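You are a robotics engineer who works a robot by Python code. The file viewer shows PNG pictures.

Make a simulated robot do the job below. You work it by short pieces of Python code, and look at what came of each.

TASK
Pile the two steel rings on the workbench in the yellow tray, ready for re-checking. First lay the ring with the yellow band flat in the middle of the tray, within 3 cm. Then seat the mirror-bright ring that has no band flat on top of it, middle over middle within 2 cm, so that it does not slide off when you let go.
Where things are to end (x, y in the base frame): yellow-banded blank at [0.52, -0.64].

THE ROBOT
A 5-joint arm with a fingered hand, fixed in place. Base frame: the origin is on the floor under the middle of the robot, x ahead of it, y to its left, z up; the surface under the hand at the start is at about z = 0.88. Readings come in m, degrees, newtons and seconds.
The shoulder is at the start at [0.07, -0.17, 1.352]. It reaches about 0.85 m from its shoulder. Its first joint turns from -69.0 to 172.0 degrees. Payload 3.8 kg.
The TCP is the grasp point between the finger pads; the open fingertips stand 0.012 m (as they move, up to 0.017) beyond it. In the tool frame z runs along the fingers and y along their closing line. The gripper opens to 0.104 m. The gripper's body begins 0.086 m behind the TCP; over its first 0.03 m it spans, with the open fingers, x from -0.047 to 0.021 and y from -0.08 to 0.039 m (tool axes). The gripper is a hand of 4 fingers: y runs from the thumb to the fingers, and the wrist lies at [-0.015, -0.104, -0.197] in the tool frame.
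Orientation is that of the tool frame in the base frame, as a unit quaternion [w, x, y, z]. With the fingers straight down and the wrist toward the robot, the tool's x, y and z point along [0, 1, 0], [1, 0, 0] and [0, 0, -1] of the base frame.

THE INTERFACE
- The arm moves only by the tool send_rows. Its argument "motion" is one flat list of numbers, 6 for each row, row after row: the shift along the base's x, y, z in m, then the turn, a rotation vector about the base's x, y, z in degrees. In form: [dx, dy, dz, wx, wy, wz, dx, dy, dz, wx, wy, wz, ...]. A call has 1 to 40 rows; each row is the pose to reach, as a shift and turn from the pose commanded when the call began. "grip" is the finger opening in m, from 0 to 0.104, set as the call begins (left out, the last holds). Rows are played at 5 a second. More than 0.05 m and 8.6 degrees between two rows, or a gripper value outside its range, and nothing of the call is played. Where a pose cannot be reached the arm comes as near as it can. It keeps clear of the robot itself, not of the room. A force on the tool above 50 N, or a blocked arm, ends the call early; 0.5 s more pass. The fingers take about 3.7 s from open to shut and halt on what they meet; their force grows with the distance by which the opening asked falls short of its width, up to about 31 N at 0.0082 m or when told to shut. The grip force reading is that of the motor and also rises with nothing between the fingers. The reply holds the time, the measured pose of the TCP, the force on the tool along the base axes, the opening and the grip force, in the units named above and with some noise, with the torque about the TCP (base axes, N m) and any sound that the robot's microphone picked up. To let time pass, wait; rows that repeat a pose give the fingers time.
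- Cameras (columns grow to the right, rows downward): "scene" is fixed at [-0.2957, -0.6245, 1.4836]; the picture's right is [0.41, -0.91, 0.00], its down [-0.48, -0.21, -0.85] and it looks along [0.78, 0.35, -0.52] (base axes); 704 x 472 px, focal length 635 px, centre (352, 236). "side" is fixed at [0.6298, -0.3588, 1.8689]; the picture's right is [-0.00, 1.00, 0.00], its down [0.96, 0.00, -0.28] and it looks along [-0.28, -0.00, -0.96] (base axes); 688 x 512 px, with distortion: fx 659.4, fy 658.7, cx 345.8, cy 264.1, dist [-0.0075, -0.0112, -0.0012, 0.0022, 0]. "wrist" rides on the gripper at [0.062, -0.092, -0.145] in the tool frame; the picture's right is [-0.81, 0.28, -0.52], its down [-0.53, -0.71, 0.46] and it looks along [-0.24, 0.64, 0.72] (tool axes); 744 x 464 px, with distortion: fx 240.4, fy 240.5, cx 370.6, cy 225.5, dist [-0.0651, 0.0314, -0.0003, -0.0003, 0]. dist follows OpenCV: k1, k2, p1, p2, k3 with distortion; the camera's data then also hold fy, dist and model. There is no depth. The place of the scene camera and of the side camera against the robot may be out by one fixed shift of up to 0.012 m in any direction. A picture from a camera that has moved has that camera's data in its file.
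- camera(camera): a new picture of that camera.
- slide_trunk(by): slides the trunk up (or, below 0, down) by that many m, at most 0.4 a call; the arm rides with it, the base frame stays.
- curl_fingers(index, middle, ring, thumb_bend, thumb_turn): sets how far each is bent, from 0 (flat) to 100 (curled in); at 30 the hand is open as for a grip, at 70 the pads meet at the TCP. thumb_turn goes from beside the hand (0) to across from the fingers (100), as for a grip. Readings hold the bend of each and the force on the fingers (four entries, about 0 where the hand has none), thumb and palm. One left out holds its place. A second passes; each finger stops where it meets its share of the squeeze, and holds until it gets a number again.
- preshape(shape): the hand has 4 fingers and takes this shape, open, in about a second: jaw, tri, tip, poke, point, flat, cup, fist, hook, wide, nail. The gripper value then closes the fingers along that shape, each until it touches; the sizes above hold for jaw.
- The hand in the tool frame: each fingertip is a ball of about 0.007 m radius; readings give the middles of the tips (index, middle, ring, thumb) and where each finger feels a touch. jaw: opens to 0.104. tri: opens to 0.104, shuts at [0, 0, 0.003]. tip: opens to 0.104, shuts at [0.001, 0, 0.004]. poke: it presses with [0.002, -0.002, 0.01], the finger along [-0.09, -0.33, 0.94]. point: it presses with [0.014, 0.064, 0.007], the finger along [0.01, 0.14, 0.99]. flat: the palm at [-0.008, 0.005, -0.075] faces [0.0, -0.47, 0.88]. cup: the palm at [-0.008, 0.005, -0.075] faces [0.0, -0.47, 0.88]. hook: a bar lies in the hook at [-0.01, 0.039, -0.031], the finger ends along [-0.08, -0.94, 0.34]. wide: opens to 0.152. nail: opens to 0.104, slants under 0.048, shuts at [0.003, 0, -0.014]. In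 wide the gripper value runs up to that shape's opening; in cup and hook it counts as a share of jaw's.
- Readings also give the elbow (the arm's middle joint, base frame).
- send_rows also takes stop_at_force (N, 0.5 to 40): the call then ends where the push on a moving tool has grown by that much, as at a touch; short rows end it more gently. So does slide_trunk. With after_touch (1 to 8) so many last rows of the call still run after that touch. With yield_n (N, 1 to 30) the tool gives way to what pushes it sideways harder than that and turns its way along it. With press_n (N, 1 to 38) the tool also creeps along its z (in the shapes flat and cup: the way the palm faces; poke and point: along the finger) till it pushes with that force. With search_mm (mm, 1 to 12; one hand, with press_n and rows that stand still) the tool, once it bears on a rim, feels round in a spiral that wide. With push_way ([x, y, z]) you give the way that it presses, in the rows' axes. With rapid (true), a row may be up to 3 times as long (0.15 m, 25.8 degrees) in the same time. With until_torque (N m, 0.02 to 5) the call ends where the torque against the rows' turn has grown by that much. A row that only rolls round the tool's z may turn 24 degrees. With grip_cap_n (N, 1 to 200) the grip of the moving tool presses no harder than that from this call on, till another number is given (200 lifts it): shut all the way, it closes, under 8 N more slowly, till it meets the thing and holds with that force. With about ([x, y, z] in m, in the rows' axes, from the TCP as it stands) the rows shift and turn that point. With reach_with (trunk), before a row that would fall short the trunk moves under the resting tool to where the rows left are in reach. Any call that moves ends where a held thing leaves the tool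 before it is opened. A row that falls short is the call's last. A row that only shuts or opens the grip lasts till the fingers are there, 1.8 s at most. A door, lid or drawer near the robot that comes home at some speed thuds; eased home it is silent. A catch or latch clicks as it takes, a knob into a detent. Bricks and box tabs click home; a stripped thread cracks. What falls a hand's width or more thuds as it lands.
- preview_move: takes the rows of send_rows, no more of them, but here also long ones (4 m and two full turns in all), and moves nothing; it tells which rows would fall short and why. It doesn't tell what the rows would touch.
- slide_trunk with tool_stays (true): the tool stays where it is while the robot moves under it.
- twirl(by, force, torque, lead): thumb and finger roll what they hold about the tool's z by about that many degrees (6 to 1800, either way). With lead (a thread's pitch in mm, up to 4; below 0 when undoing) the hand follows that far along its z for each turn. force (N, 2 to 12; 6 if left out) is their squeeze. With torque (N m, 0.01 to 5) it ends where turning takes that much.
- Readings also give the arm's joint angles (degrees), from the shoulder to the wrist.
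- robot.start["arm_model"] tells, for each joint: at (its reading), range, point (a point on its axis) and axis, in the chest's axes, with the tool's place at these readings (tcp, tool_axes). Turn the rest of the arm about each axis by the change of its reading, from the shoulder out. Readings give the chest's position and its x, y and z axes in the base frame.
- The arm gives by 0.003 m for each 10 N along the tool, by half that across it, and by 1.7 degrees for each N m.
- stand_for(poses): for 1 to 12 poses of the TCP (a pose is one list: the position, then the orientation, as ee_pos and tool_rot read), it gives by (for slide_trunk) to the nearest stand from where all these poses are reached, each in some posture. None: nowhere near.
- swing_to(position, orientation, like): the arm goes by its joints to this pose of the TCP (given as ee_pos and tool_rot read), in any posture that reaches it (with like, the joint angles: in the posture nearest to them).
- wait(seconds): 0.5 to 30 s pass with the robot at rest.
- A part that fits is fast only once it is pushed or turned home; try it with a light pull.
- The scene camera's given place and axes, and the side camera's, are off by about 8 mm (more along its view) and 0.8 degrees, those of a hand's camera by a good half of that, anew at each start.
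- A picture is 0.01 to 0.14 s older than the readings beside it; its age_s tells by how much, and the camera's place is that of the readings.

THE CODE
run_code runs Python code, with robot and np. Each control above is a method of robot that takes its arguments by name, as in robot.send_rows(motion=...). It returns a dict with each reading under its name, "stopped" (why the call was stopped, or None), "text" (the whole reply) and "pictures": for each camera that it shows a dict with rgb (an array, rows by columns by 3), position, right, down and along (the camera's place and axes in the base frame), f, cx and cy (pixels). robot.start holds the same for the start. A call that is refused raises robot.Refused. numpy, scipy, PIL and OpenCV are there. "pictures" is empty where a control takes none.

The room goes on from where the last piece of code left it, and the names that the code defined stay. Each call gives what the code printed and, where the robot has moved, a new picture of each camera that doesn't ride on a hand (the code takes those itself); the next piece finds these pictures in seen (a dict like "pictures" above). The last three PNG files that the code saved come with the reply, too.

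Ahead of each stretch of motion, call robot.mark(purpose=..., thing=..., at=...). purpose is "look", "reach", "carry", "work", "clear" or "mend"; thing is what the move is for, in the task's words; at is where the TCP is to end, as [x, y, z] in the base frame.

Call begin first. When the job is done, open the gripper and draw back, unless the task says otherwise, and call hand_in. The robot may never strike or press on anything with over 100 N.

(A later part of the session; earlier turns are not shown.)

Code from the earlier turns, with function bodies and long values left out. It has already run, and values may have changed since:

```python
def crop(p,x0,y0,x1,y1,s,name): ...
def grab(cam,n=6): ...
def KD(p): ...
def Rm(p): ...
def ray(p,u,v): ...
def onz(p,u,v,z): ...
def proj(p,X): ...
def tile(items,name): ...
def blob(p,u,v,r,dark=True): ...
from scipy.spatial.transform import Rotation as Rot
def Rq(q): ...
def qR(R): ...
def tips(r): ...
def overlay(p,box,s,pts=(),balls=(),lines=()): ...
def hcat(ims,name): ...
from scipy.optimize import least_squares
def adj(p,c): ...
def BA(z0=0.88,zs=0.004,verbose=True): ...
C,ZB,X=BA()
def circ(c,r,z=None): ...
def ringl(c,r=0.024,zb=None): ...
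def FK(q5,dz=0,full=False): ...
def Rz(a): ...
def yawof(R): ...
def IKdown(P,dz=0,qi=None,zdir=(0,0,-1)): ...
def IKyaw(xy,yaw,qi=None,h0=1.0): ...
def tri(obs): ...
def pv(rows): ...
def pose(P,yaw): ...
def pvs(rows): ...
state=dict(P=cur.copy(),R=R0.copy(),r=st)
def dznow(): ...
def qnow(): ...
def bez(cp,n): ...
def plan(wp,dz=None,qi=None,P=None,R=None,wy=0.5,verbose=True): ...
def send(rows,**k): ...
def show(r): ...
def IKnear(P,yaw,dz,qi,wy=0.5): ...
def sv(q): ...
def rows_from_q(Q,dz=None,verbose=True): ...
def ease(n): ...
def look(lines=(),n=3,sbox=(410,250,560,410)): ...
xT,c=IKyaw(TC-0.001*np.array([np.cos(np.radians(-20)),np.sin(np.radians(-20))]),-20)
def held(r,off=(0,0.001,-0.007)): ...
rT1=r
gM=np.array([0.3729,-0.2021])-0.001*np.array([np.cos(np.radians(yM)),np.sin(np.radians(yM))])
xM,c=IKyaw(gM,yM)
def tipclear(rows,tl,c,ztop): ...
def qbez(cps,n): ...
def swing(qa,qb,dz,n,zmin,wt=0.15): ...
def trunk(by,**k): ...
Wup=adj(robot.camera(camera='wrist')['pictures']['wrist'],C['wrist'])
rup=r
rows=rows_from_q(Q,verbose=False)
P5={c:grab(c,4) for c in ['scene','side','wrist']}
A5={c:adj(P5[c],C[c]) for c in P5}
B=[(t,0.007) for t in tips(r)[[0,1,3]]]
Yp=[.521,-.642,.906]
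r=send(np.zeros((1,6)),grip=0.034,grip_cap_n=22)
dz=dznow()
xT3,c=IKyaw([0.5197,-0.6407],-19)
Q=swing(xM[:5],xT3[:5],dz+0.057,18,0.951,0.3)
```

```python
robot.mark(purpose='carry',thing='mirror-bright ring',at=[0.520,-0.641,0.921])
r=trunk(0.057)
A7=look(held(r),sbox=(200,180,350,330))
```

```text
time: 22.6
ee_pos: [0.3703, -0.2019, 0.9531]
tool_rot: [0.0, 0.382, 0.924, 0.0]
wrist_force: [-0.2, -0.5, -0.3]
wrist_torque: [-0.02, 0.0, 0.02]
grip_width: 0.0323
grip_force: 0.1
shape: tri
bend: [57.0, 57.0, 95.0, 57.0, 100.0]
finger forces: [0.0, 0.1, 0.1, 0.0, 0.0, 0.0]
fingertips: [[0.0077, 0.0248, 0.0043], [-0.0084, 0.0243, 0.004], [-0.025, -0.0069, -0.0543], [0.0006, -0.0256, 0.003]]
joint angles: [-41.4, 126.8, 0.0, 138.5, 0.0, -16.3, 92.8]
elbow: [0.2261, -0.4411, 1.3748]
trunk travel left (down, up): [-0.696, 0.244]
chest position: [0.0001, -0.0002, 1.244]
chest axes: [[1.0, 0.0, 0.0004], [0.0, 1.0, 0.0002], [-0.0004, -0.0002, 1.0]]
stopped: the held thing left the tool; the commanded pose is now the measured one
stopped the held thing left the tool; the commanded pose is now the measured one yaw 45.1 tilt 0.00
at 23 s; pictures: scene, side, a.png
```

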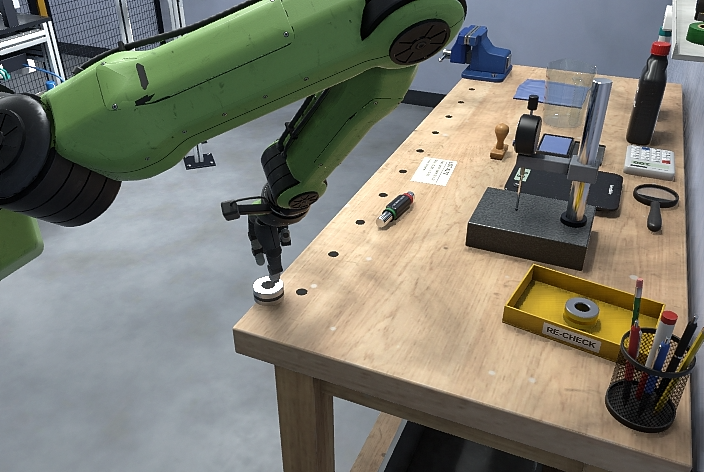

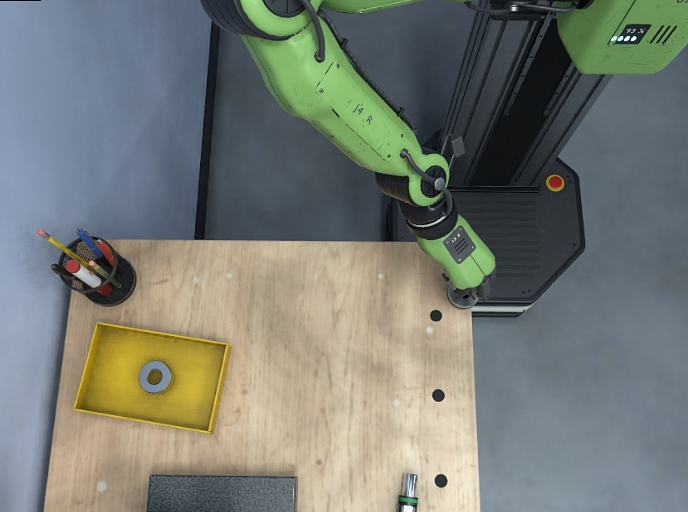

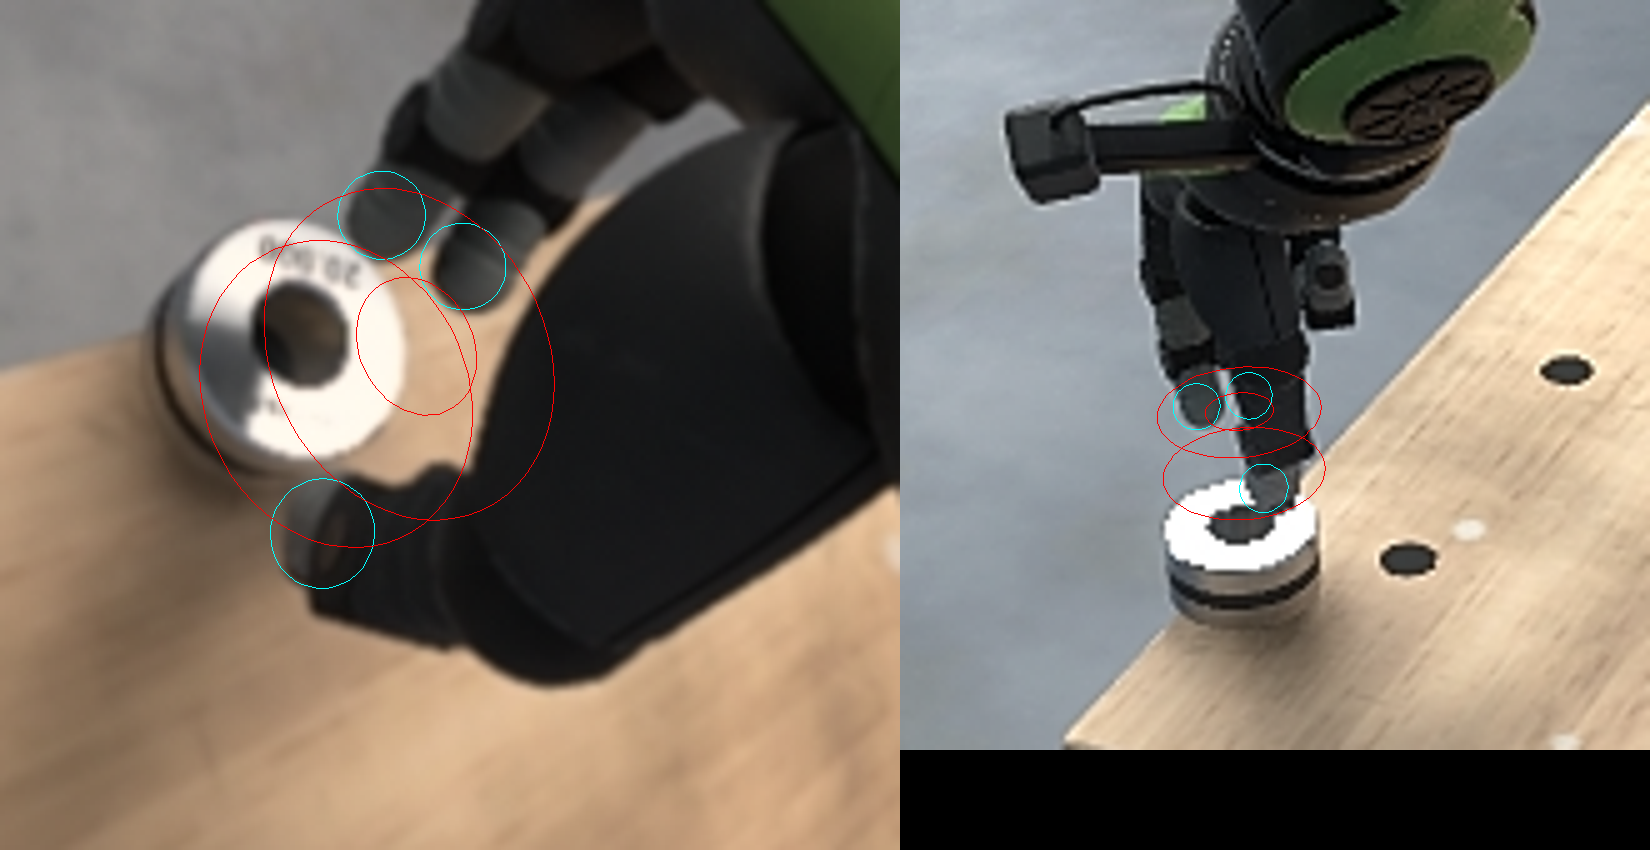

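```python
P8={c:grab(c,5) for c in ['scene','side','wrist']};A8={c:adj(P8[c],C[c]) for c in P8}
m1=onz(A8['wrist'],290+298/5,210+333/5,.9028);m2=onz(A8['scene'],200+(1241-900)/5,180+524/5,.9032)
print(m1,m2,tri([(A8['wrist'],290+298/5,210+333/5),(A8['scene'],200+(1241-900)/5,180+524/5)]))
print('edge',onz(A8['wrist'],290,210+371/5,ZB),onz(A8['wrist'],290+600/5,210+196/5,ZB),onz(A8['side'],471.5,315,ZB),onz(A8['scene'],200+(1650-900)/5,180+100/5,ZB))
hcat([overlay(A8['wrist'],(305,235,395,325),9,lines=ringl(m1)),overlay(A8['scene'],(240,260,300,320),12,lines=ringl(m1))],'a.png')
hcat([overlay(A8['side'],(430,260,500,330),12,lines=ringl(m1))],'b.png')
for yaw in range(15,85,5):
    xx,c=IKyaw(m1[:2],yaw,xM[:5]);print(yaw,xx.round(3),round(c,3))
```

```text
[ 0.3881191  -0.18592067  0.9028    ] [ 0.38898467 -0.18685561  0.9032    ] [ 0.38868212 -0.1863246   0.90284873]
edge [ 0.34003339 -0.17290184  0.88008788] [ 0.50395829 -0.17229004  0.88008788] [ 0.41896484 -0.17402319  0.88008788] [ 0.73251784 -0.17401354  0.88008788]
15 [-38.455 149.433 148.173 -40.317 138.587   1.105] 0.0
20 [-36.776 145.631 147.086 -35.684 131.314   1.108] 0.0
25 [-35.679 142.416 145.756 -31.093 124.612   1.108] 0.0
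30 [-34.928 139.812 144.254 -26.442 118.49    1.108] 0.0
35 [-34.357 137.819 142.633 -21.68  112.943   1.108] 0.0
40 [-33.841 136.415 140.935 -16.786 107.955   1.109] 0.0
45 [-33.282 135.56  139.196 -11.748 103.495   1.111] 0.0
50 [-32.594 135.203 137.439  -6.554  99.528   1.114] 0.0
55 [-31.691 135.29  135.68   -1.173  96.03    1.119] 0.0
60 [-30.465 135.78  133.921   4.461  92.996   1.127] 0.0
65 [-28.731 136.65  132.14   10.5    90.481   1.139] 0.0
70 [-26.048 137.944 130.256  17.366  88.72    1.158] 0.0
75 [-19.202 140.398 127.511  28.306  89.829   1.204] 0.0
80 [-18.635 140.583 125.845  33.14   86.224   1.211] 10.22
at 23 s; pictures: a.png, b.png
```

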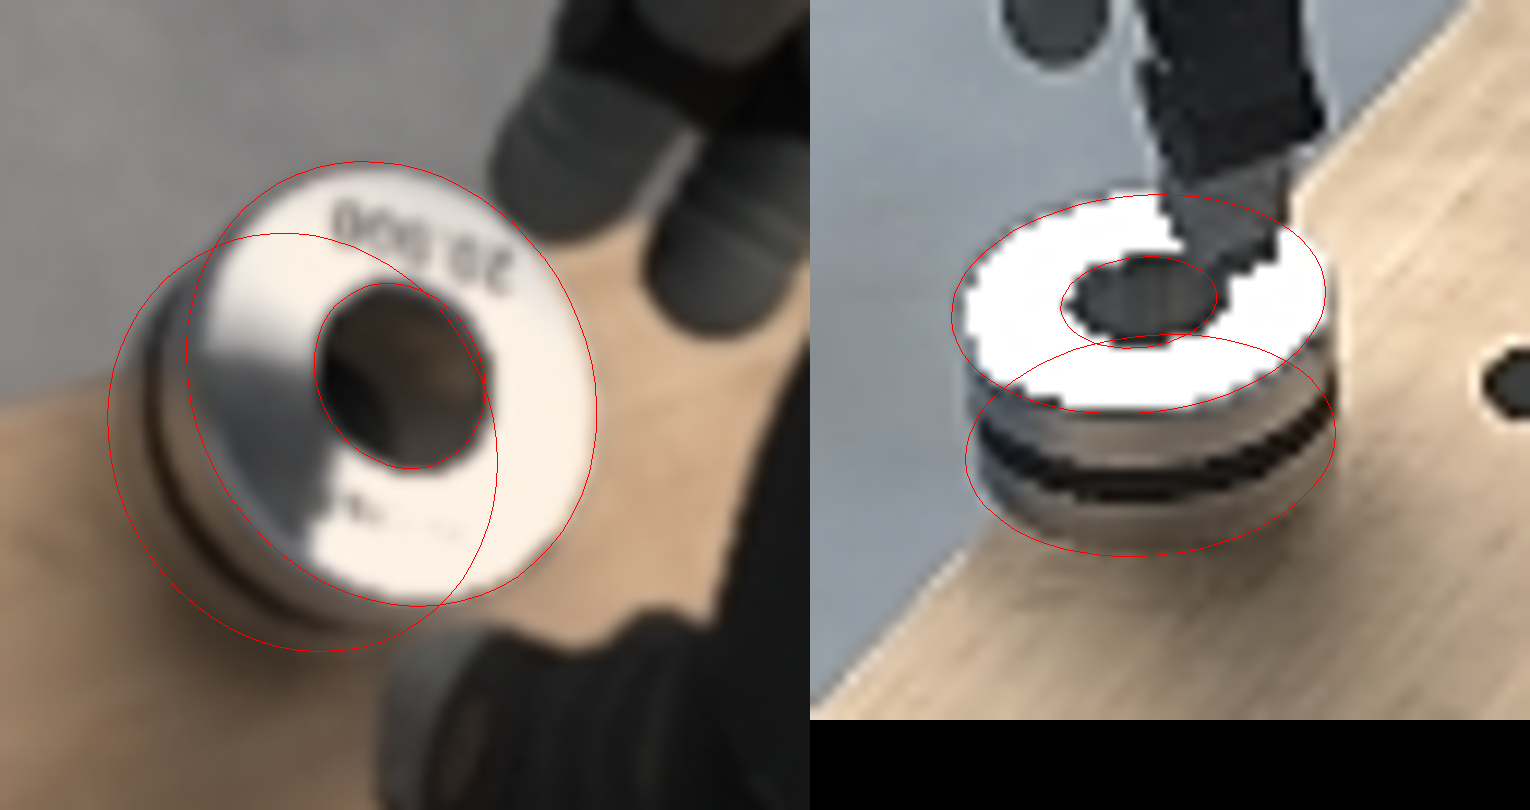

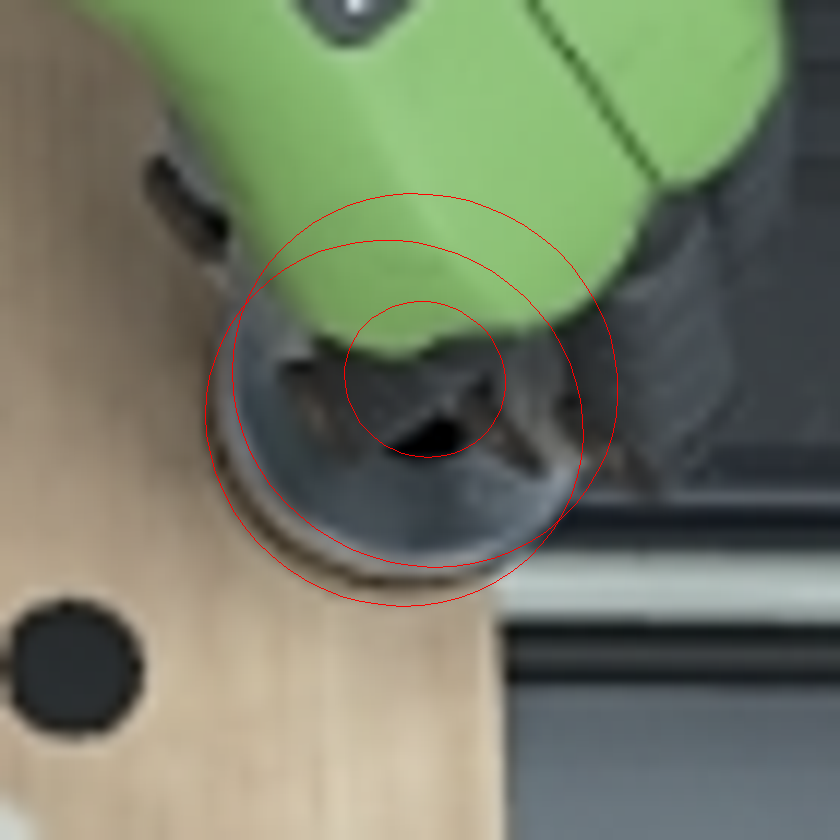

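```python
M2=np.array([0.3884,-0.1862]);g2=M2-0.001*np.array([.707,.707])
def tiltv(R):return np.degrees([R[2,0],R[2,1]]).round(2)
for h in (1.065,1.075,1.085,1.095,1.105):
    for yw in (40,48):
        q=IKnear(np.r_[g2,h],yw,0,qnow(),wy=1);p,R=FK(q);print(h,yw,'yaw %.1f'%yawof(R),tiltv(R),q.round(1),sv(q))
xG,c=IKyaw(g2,45,xM[:5]);print(xG)
for tgt in ([.42,-.26],[.45,-.26],[.47,-.27]):
    q=xG[:5];print(tgt)
    for s in np.linspace(0,1,9)[1:]:
        q=IKnear(np.r_[g2*(1-s)+np.array(tgt)*s,xG[5]],45,0,q,wy=0.05);p,R=FK(q);print('  ',p.round(3),'yaw %.1f'%yawof(R),tiltv(R),q.round(1))
```

```text
1.065 40 yaw 36.8 [ 1.23 29.23] [-36.3  77.5 137.3 -11.6  59.6] [0.62  0.469 0.263 0.094 0.085]
1.065 48 yaw 42.8 [-2.94 29.51] [-36.5  78.4 136.7  -9.3  55. ] [0.619 0.471 0.261 0.094 0.088]
1.075 40 yaw 38.6 [ 2.76 24.38] [-35.8  88.9 137.9 -12.1  69.5] [0.615 0.469 0.265 0.094 0.085]
1.075 48 yaw 45.6 [-0.92 24.81] [-35.9  90.2 136.5  -7.8  64.8] [0.616 0.469 0.261 0.094 0.09 ]
1.085 40 yaw 39.1 [ 4.38 18.25] [-35.3 101.3 138.7 -13.1  80.9] [0.629 0.442 0.266 0.094 0.085]
1.085 48 yaw 46.4 [ 0.86 18.86] [-35.2 101.9 137.1  -8.5  75.2] [0.631 0.441 0.263 0.094 0.09 ]
1.095 40 yaw 38.3 [5.52 9.6 ] [-34.9 117.  139.1 -14.   95.7] [0.659 0.39  0.268 0.093 0.085]
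1.095 48 yaw 46.3 [ 2.23 11.59] [-34.5 114.9 137.6  -9.1  86.8] [0.655 0.398 0.265 0.094 0.09 ]
1.105 40 yaw 39.7 [1.15 0.32] [-34.5 134.8 140.3 -15.9 107.3] [0.69  0.325 0.27  0.093 0.083]
1.105 48 yaw 46.5 [1.02 3.32] [-33.8 129.2 138.3 -10.1  97.6] [0.68  0.345 0.266 0.094 0.09 ]
[-33.74647304 135.13112279 139.11137952 -11.99395978 102.95546508
   1.10784989]
[0.42, -0.26]
   [ 0.392 -0.196  1.108] yaw 59.3 [ 0.04 -0.02] [-33.9 133.6 132.1   3.4  90.3]
   [ 0.396 -0.205  1.108] yaw 66.3 [ 0.08 -0.01] [-34.5 133.4 127.8  11.6  84.3]
   [ 0.4   -0.214  1.108] yaw 71.4 [0.11 0.01] [-35.3 133.5 124.1  17.9  79.9]
   [ 0.404 -0.223  1.108] yaw 75.5 [0.13 0.04] [-36.1 133.7 120.7  23.1  76.2]
   [ 0.408 -0.233  1.108] yaw 79.0 [0.16 0.07] [-36.9 133.9 117.6  27.7  73.1]
   [ 0.412 -0.242  1.108] yaw 82.0 [0.18 0.11] [-37.8 134.1 114.6  31.9  70.3]
   [ 0.416 -0.251  1.108] yaw 84.7 [0.2  0.16] [-38.7 134.3 111.7  35.6  67.8]
   [ 0.42  -0.26   1.108] yaw 86.9 [0.22 0.21] [-39.6 134.5 108.9  39.   65.5]
[0.45, -0.26]
   [ 0.395 -0.196  1.108] yaw 54.5 [ 0.02 -0.02] [-33.8 133.8 133.3  -0.5  94.3]
   [ 0.403 -0.205  1.108] yaw 58.5 [ 0.04 -0.01] [-34.2 133.3 129.4   5.5  90.6]
   [ 0.411 -0.214  1.108] yaw 60.6 [0.05 0.  ] [-34.6 133.  126.2   9.7  88.5]
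   [ 0.419 -0.223  1.108] yaw 61.7 [0.06 0.01] [-35.1 132.7 123.3  12.9  87.1]
   [ 0.427 -0.233  1.108] yaw 62.0 [0.06 0.02] [-35.5 132.4 120.7  15.4  86.4]
   [ 0.434 -0.242  1.108] yaw 61.7 [0.06 0.02] [-36.  132.1 118.3  17.3  86.2]
   [ 0.442 -0.251  1.108] yaw 60.9 [0.06 0.03] [-36.4 131.7 116.1  18.8  86.5]
   [ 0.45  -0.26   1.108] yaw 59.5 [0.06 0.03] [-36.7 131.4 114.   19.8  87.1]
[0.47, -0.27]
   [ 0.398 -0.197  1.108] yaw 53.3 [ 0.02 -0.01] [-33.8 133.8 133.2  -1.2  95.3]
   [ 0.408 -0.208  1.108] yaw 56.0 [ 0.03 -0.01] [-34.2 133.3 129.2   4.1  92.6]
   [ 0.419 -0.218  1.108] yaw 56.8 [0.04 0.  ] [-34.7 133.  125.9   7.6  91.5]
   [ 0.429 -0.228  1.108] yaw 56.4 [0.04 0.01] [-35.1 132.6 123.   10.   91.3]
   [ 0.439 -0.239  1.108] yaw 55.1 [0.04 0.01] [-35.6 132.3 120.4  11.5  91.8]
   [ 0.449 -0.249  1.108] yaw 53.2 [0.03 0.01] [-36.  132.  118.1  12.4  93. ]
   [ 0.46  -0.26   1.108] yaw 50.7 [0.02 0.01] [-36.4 131.8 115.9  12.7  94.6]
   [ 0.47  -0.27   1.108] yaw 47.7 [0.01 0.01] [-36.9 131.6 114.   12.6  96.7]
at 23 s; pictures: none, as the robot has not moved
```

```python
rows=rows_from_q(qbez([qnow(),xG[:5]],7))
assert 'every row' in pvs(rows)
robot.mark(purpose='mend',thing='mirror-bright ring',at=[float(g2[0]),float(g2[1]),0.8945])
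r=send(rows,grip=0.076)
P9={c:grab(c,3) for c in ['scene','wrist']};A9={c:adj(P9[c],C[c]) for c in P9};B=[(t,0.007) for t in tips(r)[[0,1,3]]]
hcat([overlay(A9['wrist'],(270,200,440,380),5,balls=B,lines=ringl([*M2,.9028])),overlay(A9['scene'],(220,190,330,320),7,balls=B,lines=ringl([*M2,.9028]))],'a.png')
```

```text
[ 0.3718 -0.2015  0.9566] yaw 45.1 tilt 0.1 step 0.004 0.1 [-41. 127. 139. -16.  93.] wrist [ 0.309 -0.286  1.154]
[ 0.3747 -0.1991  0.9631] yaw 45.1 tilt 0.1 step 0.007 0.1 [-40. 128. 139. -15.  95.] wrist [ 0.312 -0.284  1.16 ]
[ 0.3785 -0.1959  0.9723] yaw 45.2 tilt 0.2 step 0.011 0.1 [-38. 130. 139. -15.  97.] wrist [ 0.315 -0.281  1.169]
[ 0.3823 -0.1924  0.9825] yaw 45.1 tilt 0.2 step 0.011 0.0 [-37. 132. 139. -14.  99.] wrist [ 0.319 -0.278  1.18 ]
[ 0.3852 -0.1895  0.9916] yaw 45.1 tilt 0.1 step 0.010 0.1 [-35. 134. 139. -13. 101.] wrist [ 0.322 -0.274  1.189]
[ 0.3871 -0.1876  0.9979] yaw 45.0 tilt 0.0 step 0.007 0.1 [-34. 135. 139. -12. 102.] wrist [ 0.324 -0.272  1.195]
[ 0.3877 -0.1869  1.0001] yaw 45.0 tilt 0.0 step 0.002 0.0 [-34. 135. 139. -12. 103.] wrist [ 0.324 -0.271  1.197]
time: 24.5
ee_pos: [0.3893, -0.1862, 1.0012]
tool_rot: [-0.001, 0.382, 0.924, 0.0]
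wrist_force: [0.8, 0.2, 0.4]
wrist_torque: [0.01, 0.02, 0.01]
grip_width: 0.076
grip_force: 0.1
shape: tri
bend: [41.0, 41.0, 95.0, 41.0, 99.0]
finger forces: [0.1, 0.0, 0.0, 0.1, 0.0, 0.1]
fingertips: [[0.0081, 0.0445, 0.0042], [-0.0083, 0.0451, 0.0045], [-0.025, -0.0069, -0.0543], [-0.0005, -0.0459, 0.0036]]
joint angles: [-33.3, 135.6, 0.0, 138.9, 0.0, -11.3, 103.5]
elbow: [0.2266, -0.4055, 1.43]
joints allow a turn about the tool's z of: [10.0, 0.0]
trunk travel left (down, up): [-0.696, 0.244]
chest position: [0.0005, 0.0011, 1.2431]
chest axes: [[1.0, 0.0, -0.0001], [0.0, 1.0, 0.0002], [0.0001, -0.0002, 1.0]]
stopped None yaw 45.1 tilt 0.11
at 24 s; pictures: scene, side, a.png
```

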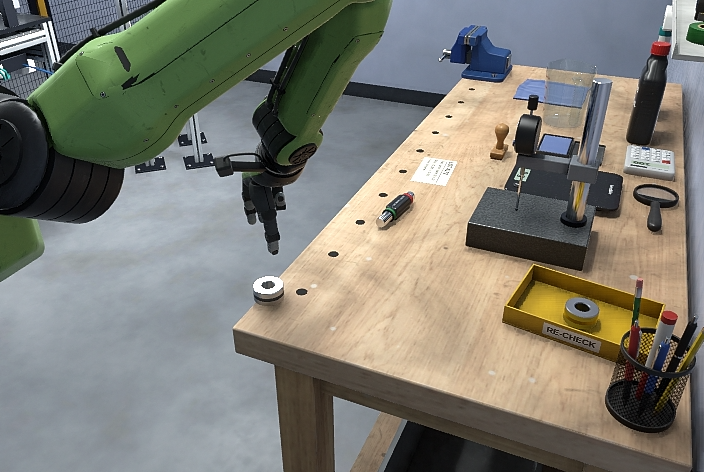

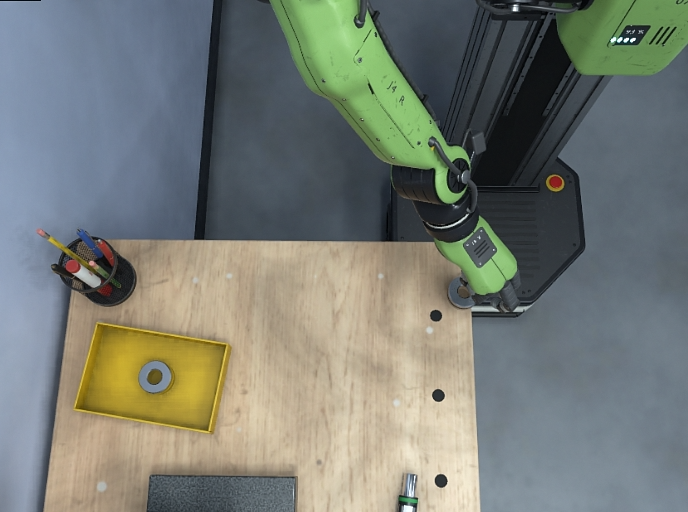

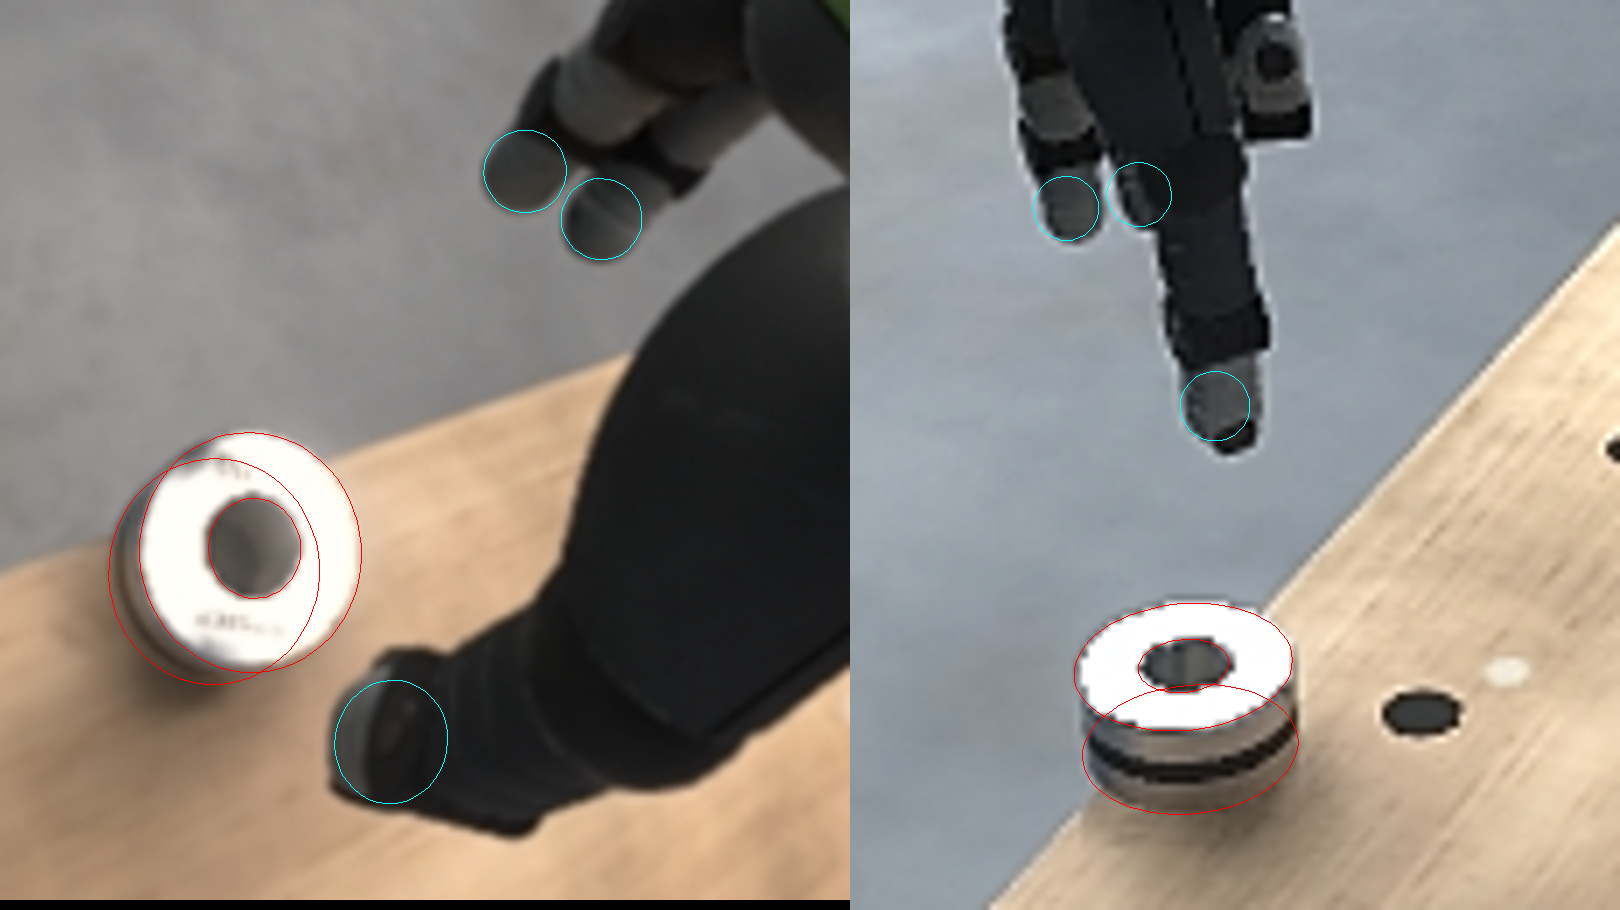

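```python
r=trunk(-0.106)
assert r['stopped'] is None and abs(r['wrist_force'][2])<4 and np.linalg.norm(np.array(r['ee_pos'][:2])-M2)<0.004
r=send(np.zeros((1,6)),grip=0.034,grip_cap_n=22);rM=r
A10=look(held(r,(0,0.001,-0.008)),sbox=(200,200,350,350))
ff=r['finger forces'];assert min(ff[0],ff[1],ff[4])>4
tgt=np.array([.462,-.265]);q=xG[:5];Q=[]
for s in ease(10):
    q=IKnear(np.r_[g2*(1-s)+tgt*s,xG[5]],45,0,q,wy=0.1);Q.append(q)
dzc=state['P'][2]-xG[5];print(dzc,dznow())
rows=rows_from_q(Q,dz=dzc)
assert 'every row' in pvs(rows)
robot.mark(purpose='mend',thing='mirror-bright ring',at=[float(tgt[0]),float(tgt[1]),0.8945])
r=send(rows);qS=Q[-1]
import shutil;shutil.copy('a.png','b.png')
A11=look(held(r,(0,0.001,-0.008)),sbox=(260,170,410,320))
```

```text
time: 26.2
ee_pos: [0.3885, -0.1878, 0.8955]
tool_rot: [0.001, 0.382, 0.924, 0.0]
wrist_force: [0.6, -0.4, -0.1]
wrist_torque: [0.0, 0.05, -0.01]
grip_width: 0.076
grip_force: 0.1
shape: tri
bend: [41.0, 41.0, 95.0, 41.0, 99.0]
finger forces: [0.0, 0.1, 0.1, 0.1, 0.0, 0.0]
fingertips: [[0.0081, 0.0445, 0.0042], [-0.0083, 0.0451, 0.0045], [-0.025, -0.0069, -0.0543], [-0.0005, -0.0459, 0.0036]]
joint angles: [-33.3, 135.6, 0.0, 138.9, 0.0, -11.4, 103.4]
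elbow: [0.2299, -0.4072, 1.3235]
trunk travel left (down, up): [-0.59, 0.35]
chest position: [-0.0004, -0.0018, 1.1371]
chest axes: [[1.0, 0.0, 0.0001], [0.0, 1.0, 0.0001], [-0.0001, -0.0001, 1.0]]
stopped None yaw 45.1 tilt 0.11

time: 27.7
ee_pos: [0.3888, -0.1878, 0.895]
tool_rot: [0.0, 0.382, 0.924, 0.0]
wrist_force: [0.8, 0.6, -0.5]
mean force: [0.28, 0.43, 0.08]
wrist_torque: [0.03, -0.01, 0.02]
grip_width: 0.0379
grip_force: 14.3
shape: tri
bend: [55.0, 56.0, 99.0, 55.0, 100.0]
finger forces: [11.2, 10.2, 0.0, 0.1, 21.1, 0.1]
fingertips: [[0.0082, 0.0272, 0.0045], [-0.0098, 0.0251, 0.0026], [-0.0255, -0.0065, -0.0608], [-0.0006, -0.0286, 0.0028]]
touch: [[0.0086, 0.0238, 0.0035], [-0.0079, 0.0207, 0.0028], -, [0.0, -0.0247, 0.0025]]
joint angles: [-33.4, 135.5, 0.0, 138.8, 0.0, -11.4, 103.3]
elbow: [0.2274, -0.4094, 1.3208]
joints allow a turn about the tool's z of: [10.0, 0.0]
trunk travel left (down, up): [-0.59, 0.35]
chest position: [-0.0002, -0.0019, 1.1371]
chest axes: [[1.0, 0.0, -0.0001], [0.0, 1.0, 0.0002], [0.0001, -0.0002, 1.0]]
stopped None yaw 45.1 tilt 0.00

-0.2136999999999999 -0.2145999999999999
[ 0.3895 -0.1888  0.8941] yaw 47.8 tilt 0.0 step 0.003 2.8 [-34. 135. 138.  -9. 100.] wrist [ 0.331 -0.276  1.091]
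[ 0.3948 -0.1944  0.8941] yaw 52.3 tilt 0.1 step 0.008 4.5 [-34. 134. 134.  -3.  96.] wrist [ 0.343 -0.286  1.092]
[ 0.403  -0.203   0.8941] yaw 55.7 tilt 0.1 step 0.012 3.4 [-34. 134. 131.   3.  93.] wrist [ 0.357 -0.298  1.091]
[ 0.4134 -0.2139  0.8941] yaw 57.6 tilt 0.2 step 0.015 1.9 [-35. 133. 127.   7.  91.] wrist [ 0.371 -0.31   1.091]
[ 0.4248 -0.226   0.8941] yaw 57.9 tilt 0.2 step 0.017 0.3 [-35. 133. 123.  11.  90.] wrist [ 0.383 -0.323  1.091]
[ 0.4363 -0.238   0.8941] yaw 57.0 tilt 0.2 step 0.017 0.9 [-36. 132. 120.  13.  90.] wrist [ 0.392 -0.334  1.091]
[ 0.4467 -0.2489  0.8941] yaw 55.3 tilt 0.2 step 0.015 1.7 [-36. 132. 118.  14.  91.] wrist [ 0.4   -0.344  1.091]
[ 0.4549 -0.2575  0.8941] yaw 53.5 tilt 0.1 step 0.012 1.8 [-36. 132. 116.  15.  92.] wrist [ 0.405 -0.351  1.091]
[ 0.4602 -0.2631  0.8941] yaw 52.2 tilt 0.1 step 0.008 1.3 [-37. 131. 115.  15.  93.] wrist [ 0.408 -0.355  1.091]
[ 0.462  -0.265   0.8941] yaw 51.7 tilt 0.1 step 0.003 0.5 [-37. 131. 114.  15.  93.] wrist [ 0.409 -0.357  1.091]
time: 30.4
ee_pos: [0.4631, -0.2665, 0.8952]
tool_rot: [-0.001, 0.329, 0.944, 0.003]
wrist_force: [-0.3, -0.9, 0.8]
wrist_torque: [0.02, -0.02, 0.02]
grip_width: 0.0392
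grip_force: 12.7
shape: tri
bend: [55.0, 57.0, 100.0, 55.0, 100.0]
finger forces: [7.7, 6.3, 0.0, 0.0, 13.4, 0.0]
fingertips: [[0.0097, 0.0259, 0.0035], [-0.0095, 0.0244, 0.0042], [-0.0251, -0.0035, -0.0661], [-0.0001, -0.0311, 0.0027]]
touch: [[0.0081, 0.0221, 0.0037], [-0.0064, 0.0205, 0.0046], -, [0.0, -0.0265, 0.0036]]
joint angles: [-36.4, 131.3, 0.0, 114.1, 0.0, 15.3, 93.4]
elbow: [0.227, -0.4257, 1.2984]
joints allow a turn about the tool's z of: [0.0, 0.0]
trunk travel left (down, up): [-0.59, 0.35]
chest position: [-0.0003, -0.002, 1.1372]
chest axes: [[1.0, 0.0, 0.0], [0.0, 1.0, 0.0002], [0.0, -0.0002, 1.0]]
stopped None yaw 51.6 tilt 0.36
at 30 s; pictures: scene, side, b.png, a.png
```

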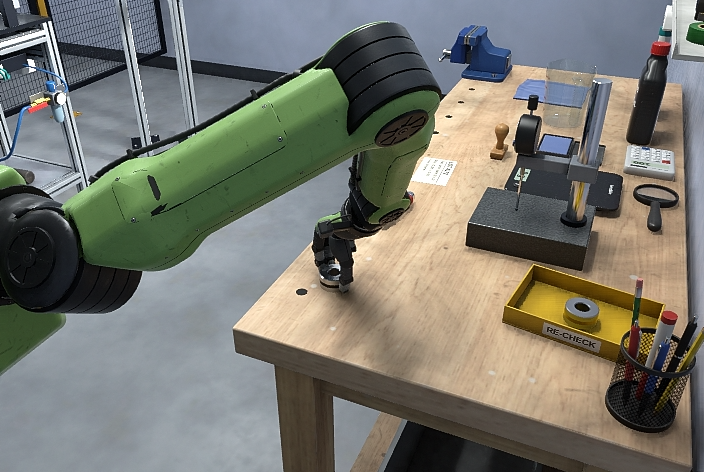

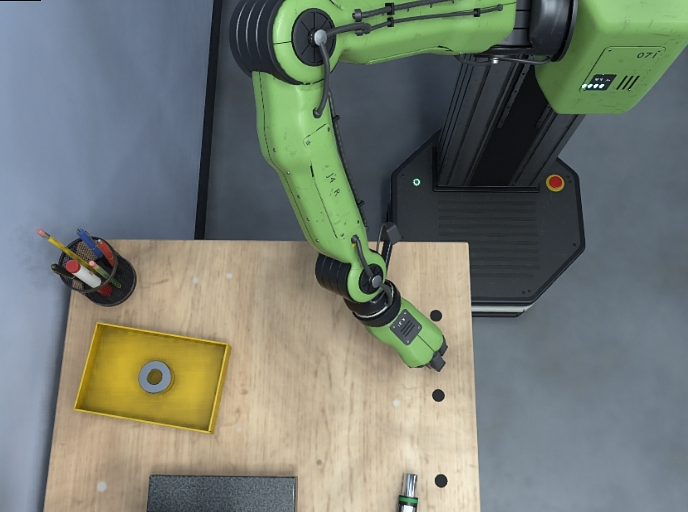

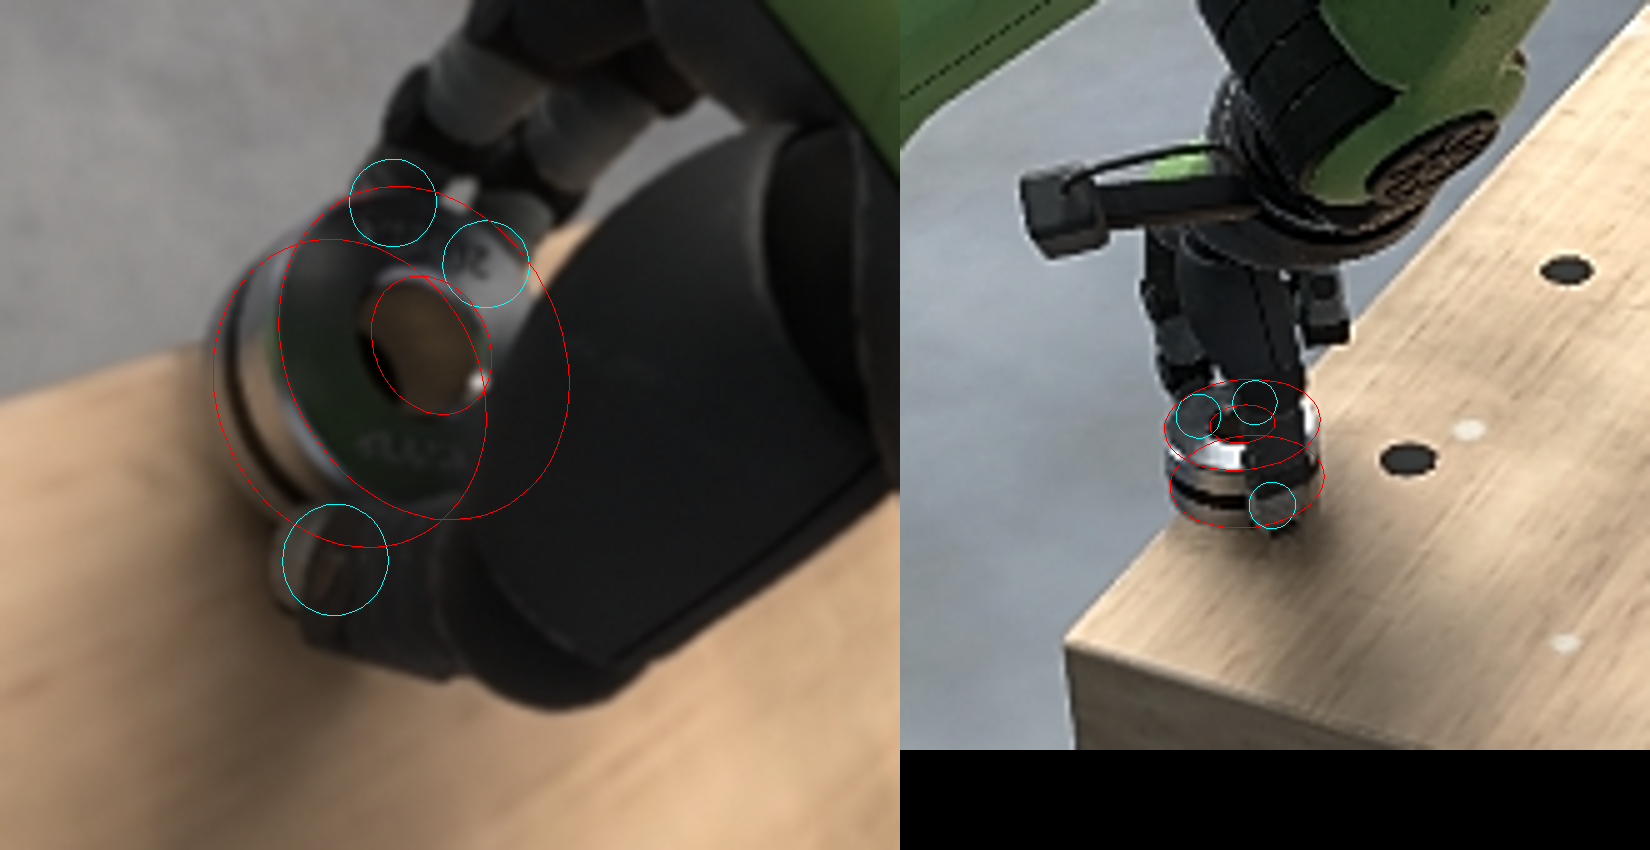

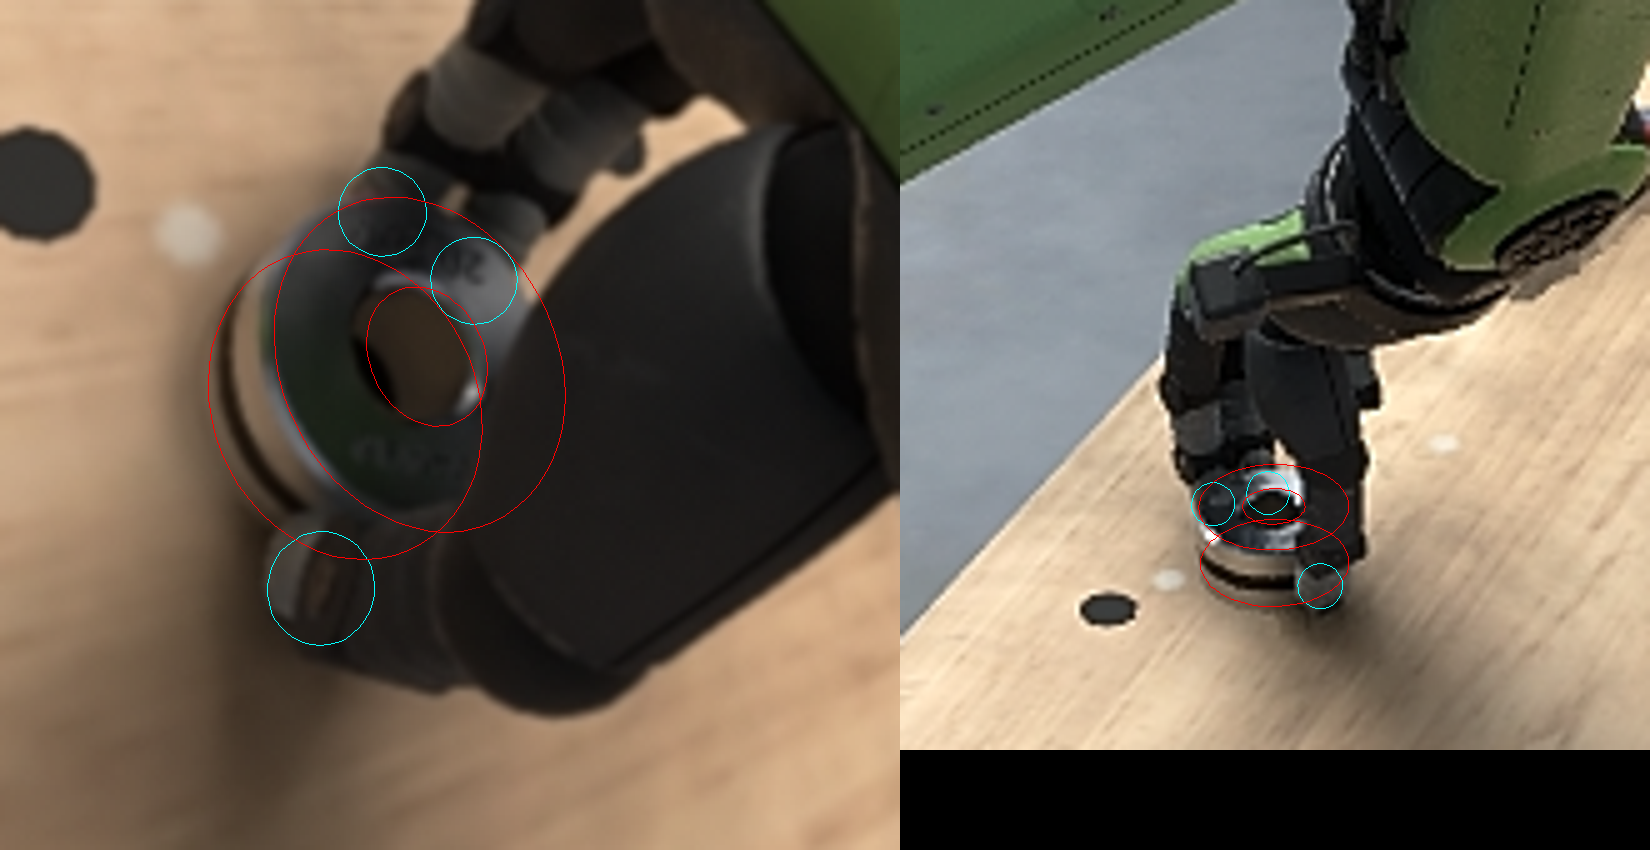

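```python
robot.mark(purpose='mend',thing='mirror-bright ring',at=[float(tgt[0]),float(tgt[1]),0.900])
r=send(np.zeros((1,6)),grip=0.0,grip_cap_n=200)
Wa_=grab('wrist',3)
r=trunk(0.005,stop_at_force=25)
Wb_=grab('wrist',3)
tile([(Wa_,315,235,425,345,7),(Wb_,315,235,425,345,7)],'b.png')
A12=look(held(r,(0,0.0,-0.008)),sbox=(260,170,410,320))
```

```text
time: 31.1
ee_pos: [0.4631, -0.2666, 0.8952]
tool_rot: [0.0, 0.329, 0.944, 0.002]
wrist_force: [0.4, 0.3, 0.8]
mean force: [-0.27, 0.33, 0.51]
wrist_torque: [-0.03, 0.01, -0.02]
grip_width: 0.0363
grip_force: 21.9
shape: tri
bend: [56.0, 57.0, 100.0, 55.0, 100.0]
finger forces: [12.7, 11.1, 0.0, 0.0, 22.6, 0.1]
fingertips: [[0.0097, 0.0259, 0.0035], [-0.0078, 0.0238, 0.0037], [-0.0251, -0.0035, -0.0661], [0.0004, -0.0296, 0.0033]]
touch: [[0.0083, 0.0219, 0.0043], [-0.0066, 0.0194, 0.004], -, [0.0, -0.0261, 0.0026]]
joint angles: [-36.5, 131.3, 0.0, 114.1, 0.0, 15.2, 93.5]
elbow: [0.2277, -0.4262, 1.297]
joints allow a turn about the tool's z of: [0.0, 0.0]
trunk travel left (down, up): [-0.59, 0.35]
chest position: [-0.0004, -0.002, 1.1373]
chest axes: [[1.0, -0.0001, 0.0001], [0.0001, 1.0, 0.0003], [-0.0001, -0.0003, 1.0]]
stopped None yaw 51.6 tilt 0.23

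time: 32.1
ee_pos: [0.4633, -0.2665, 0.8988]
tool_rot: [-0.001, 0.328, 0.945, 0.002]
wrist_force: [0.5, -0.4, -3.6]
wrist_torque: [0.01, 0.01, -0.01]
grip_width: 0.0327
grip_force: 31.0
shape: tri
bend: [55.0, 57.0, 100.0, 55.0, 100.0]
finger forces: [16.5, 14.8, 0.0, 0.0, 30.1, 0.0]
fingertips: [[0.0097, 0.0259, 0.0035], [-0.0092, 0.024, 0.0036], [-0.0251, -0.0035, -0.0661], [0.0004, -0.0296, 0.0033]]
touch: [[0.0084, 0.0225, 0.0038], [-0.0076, 0.0199, 0.005], -, [0.0006, -0.0251, 0.0033]]
joint angles: [-36.6, 131.4, 0.0, 114.1, 0.0, 15.2, 93.5]
elbow: [0.225, -0.424, 1.3036]
trunk travel left (down, up): [-0.595, 0.345]
chest position: [-0.0007, 0.0003, 1.1417]
chest axes: [[1.0, 0.0, -0.0004], [0.0, 1.0, 0.0005], [0.0004, -0.0005, 1.0]]
stopped None yaw 51.7 tilt 0.26
at 32 s; pictures: scene, side, b.png, a.png
```

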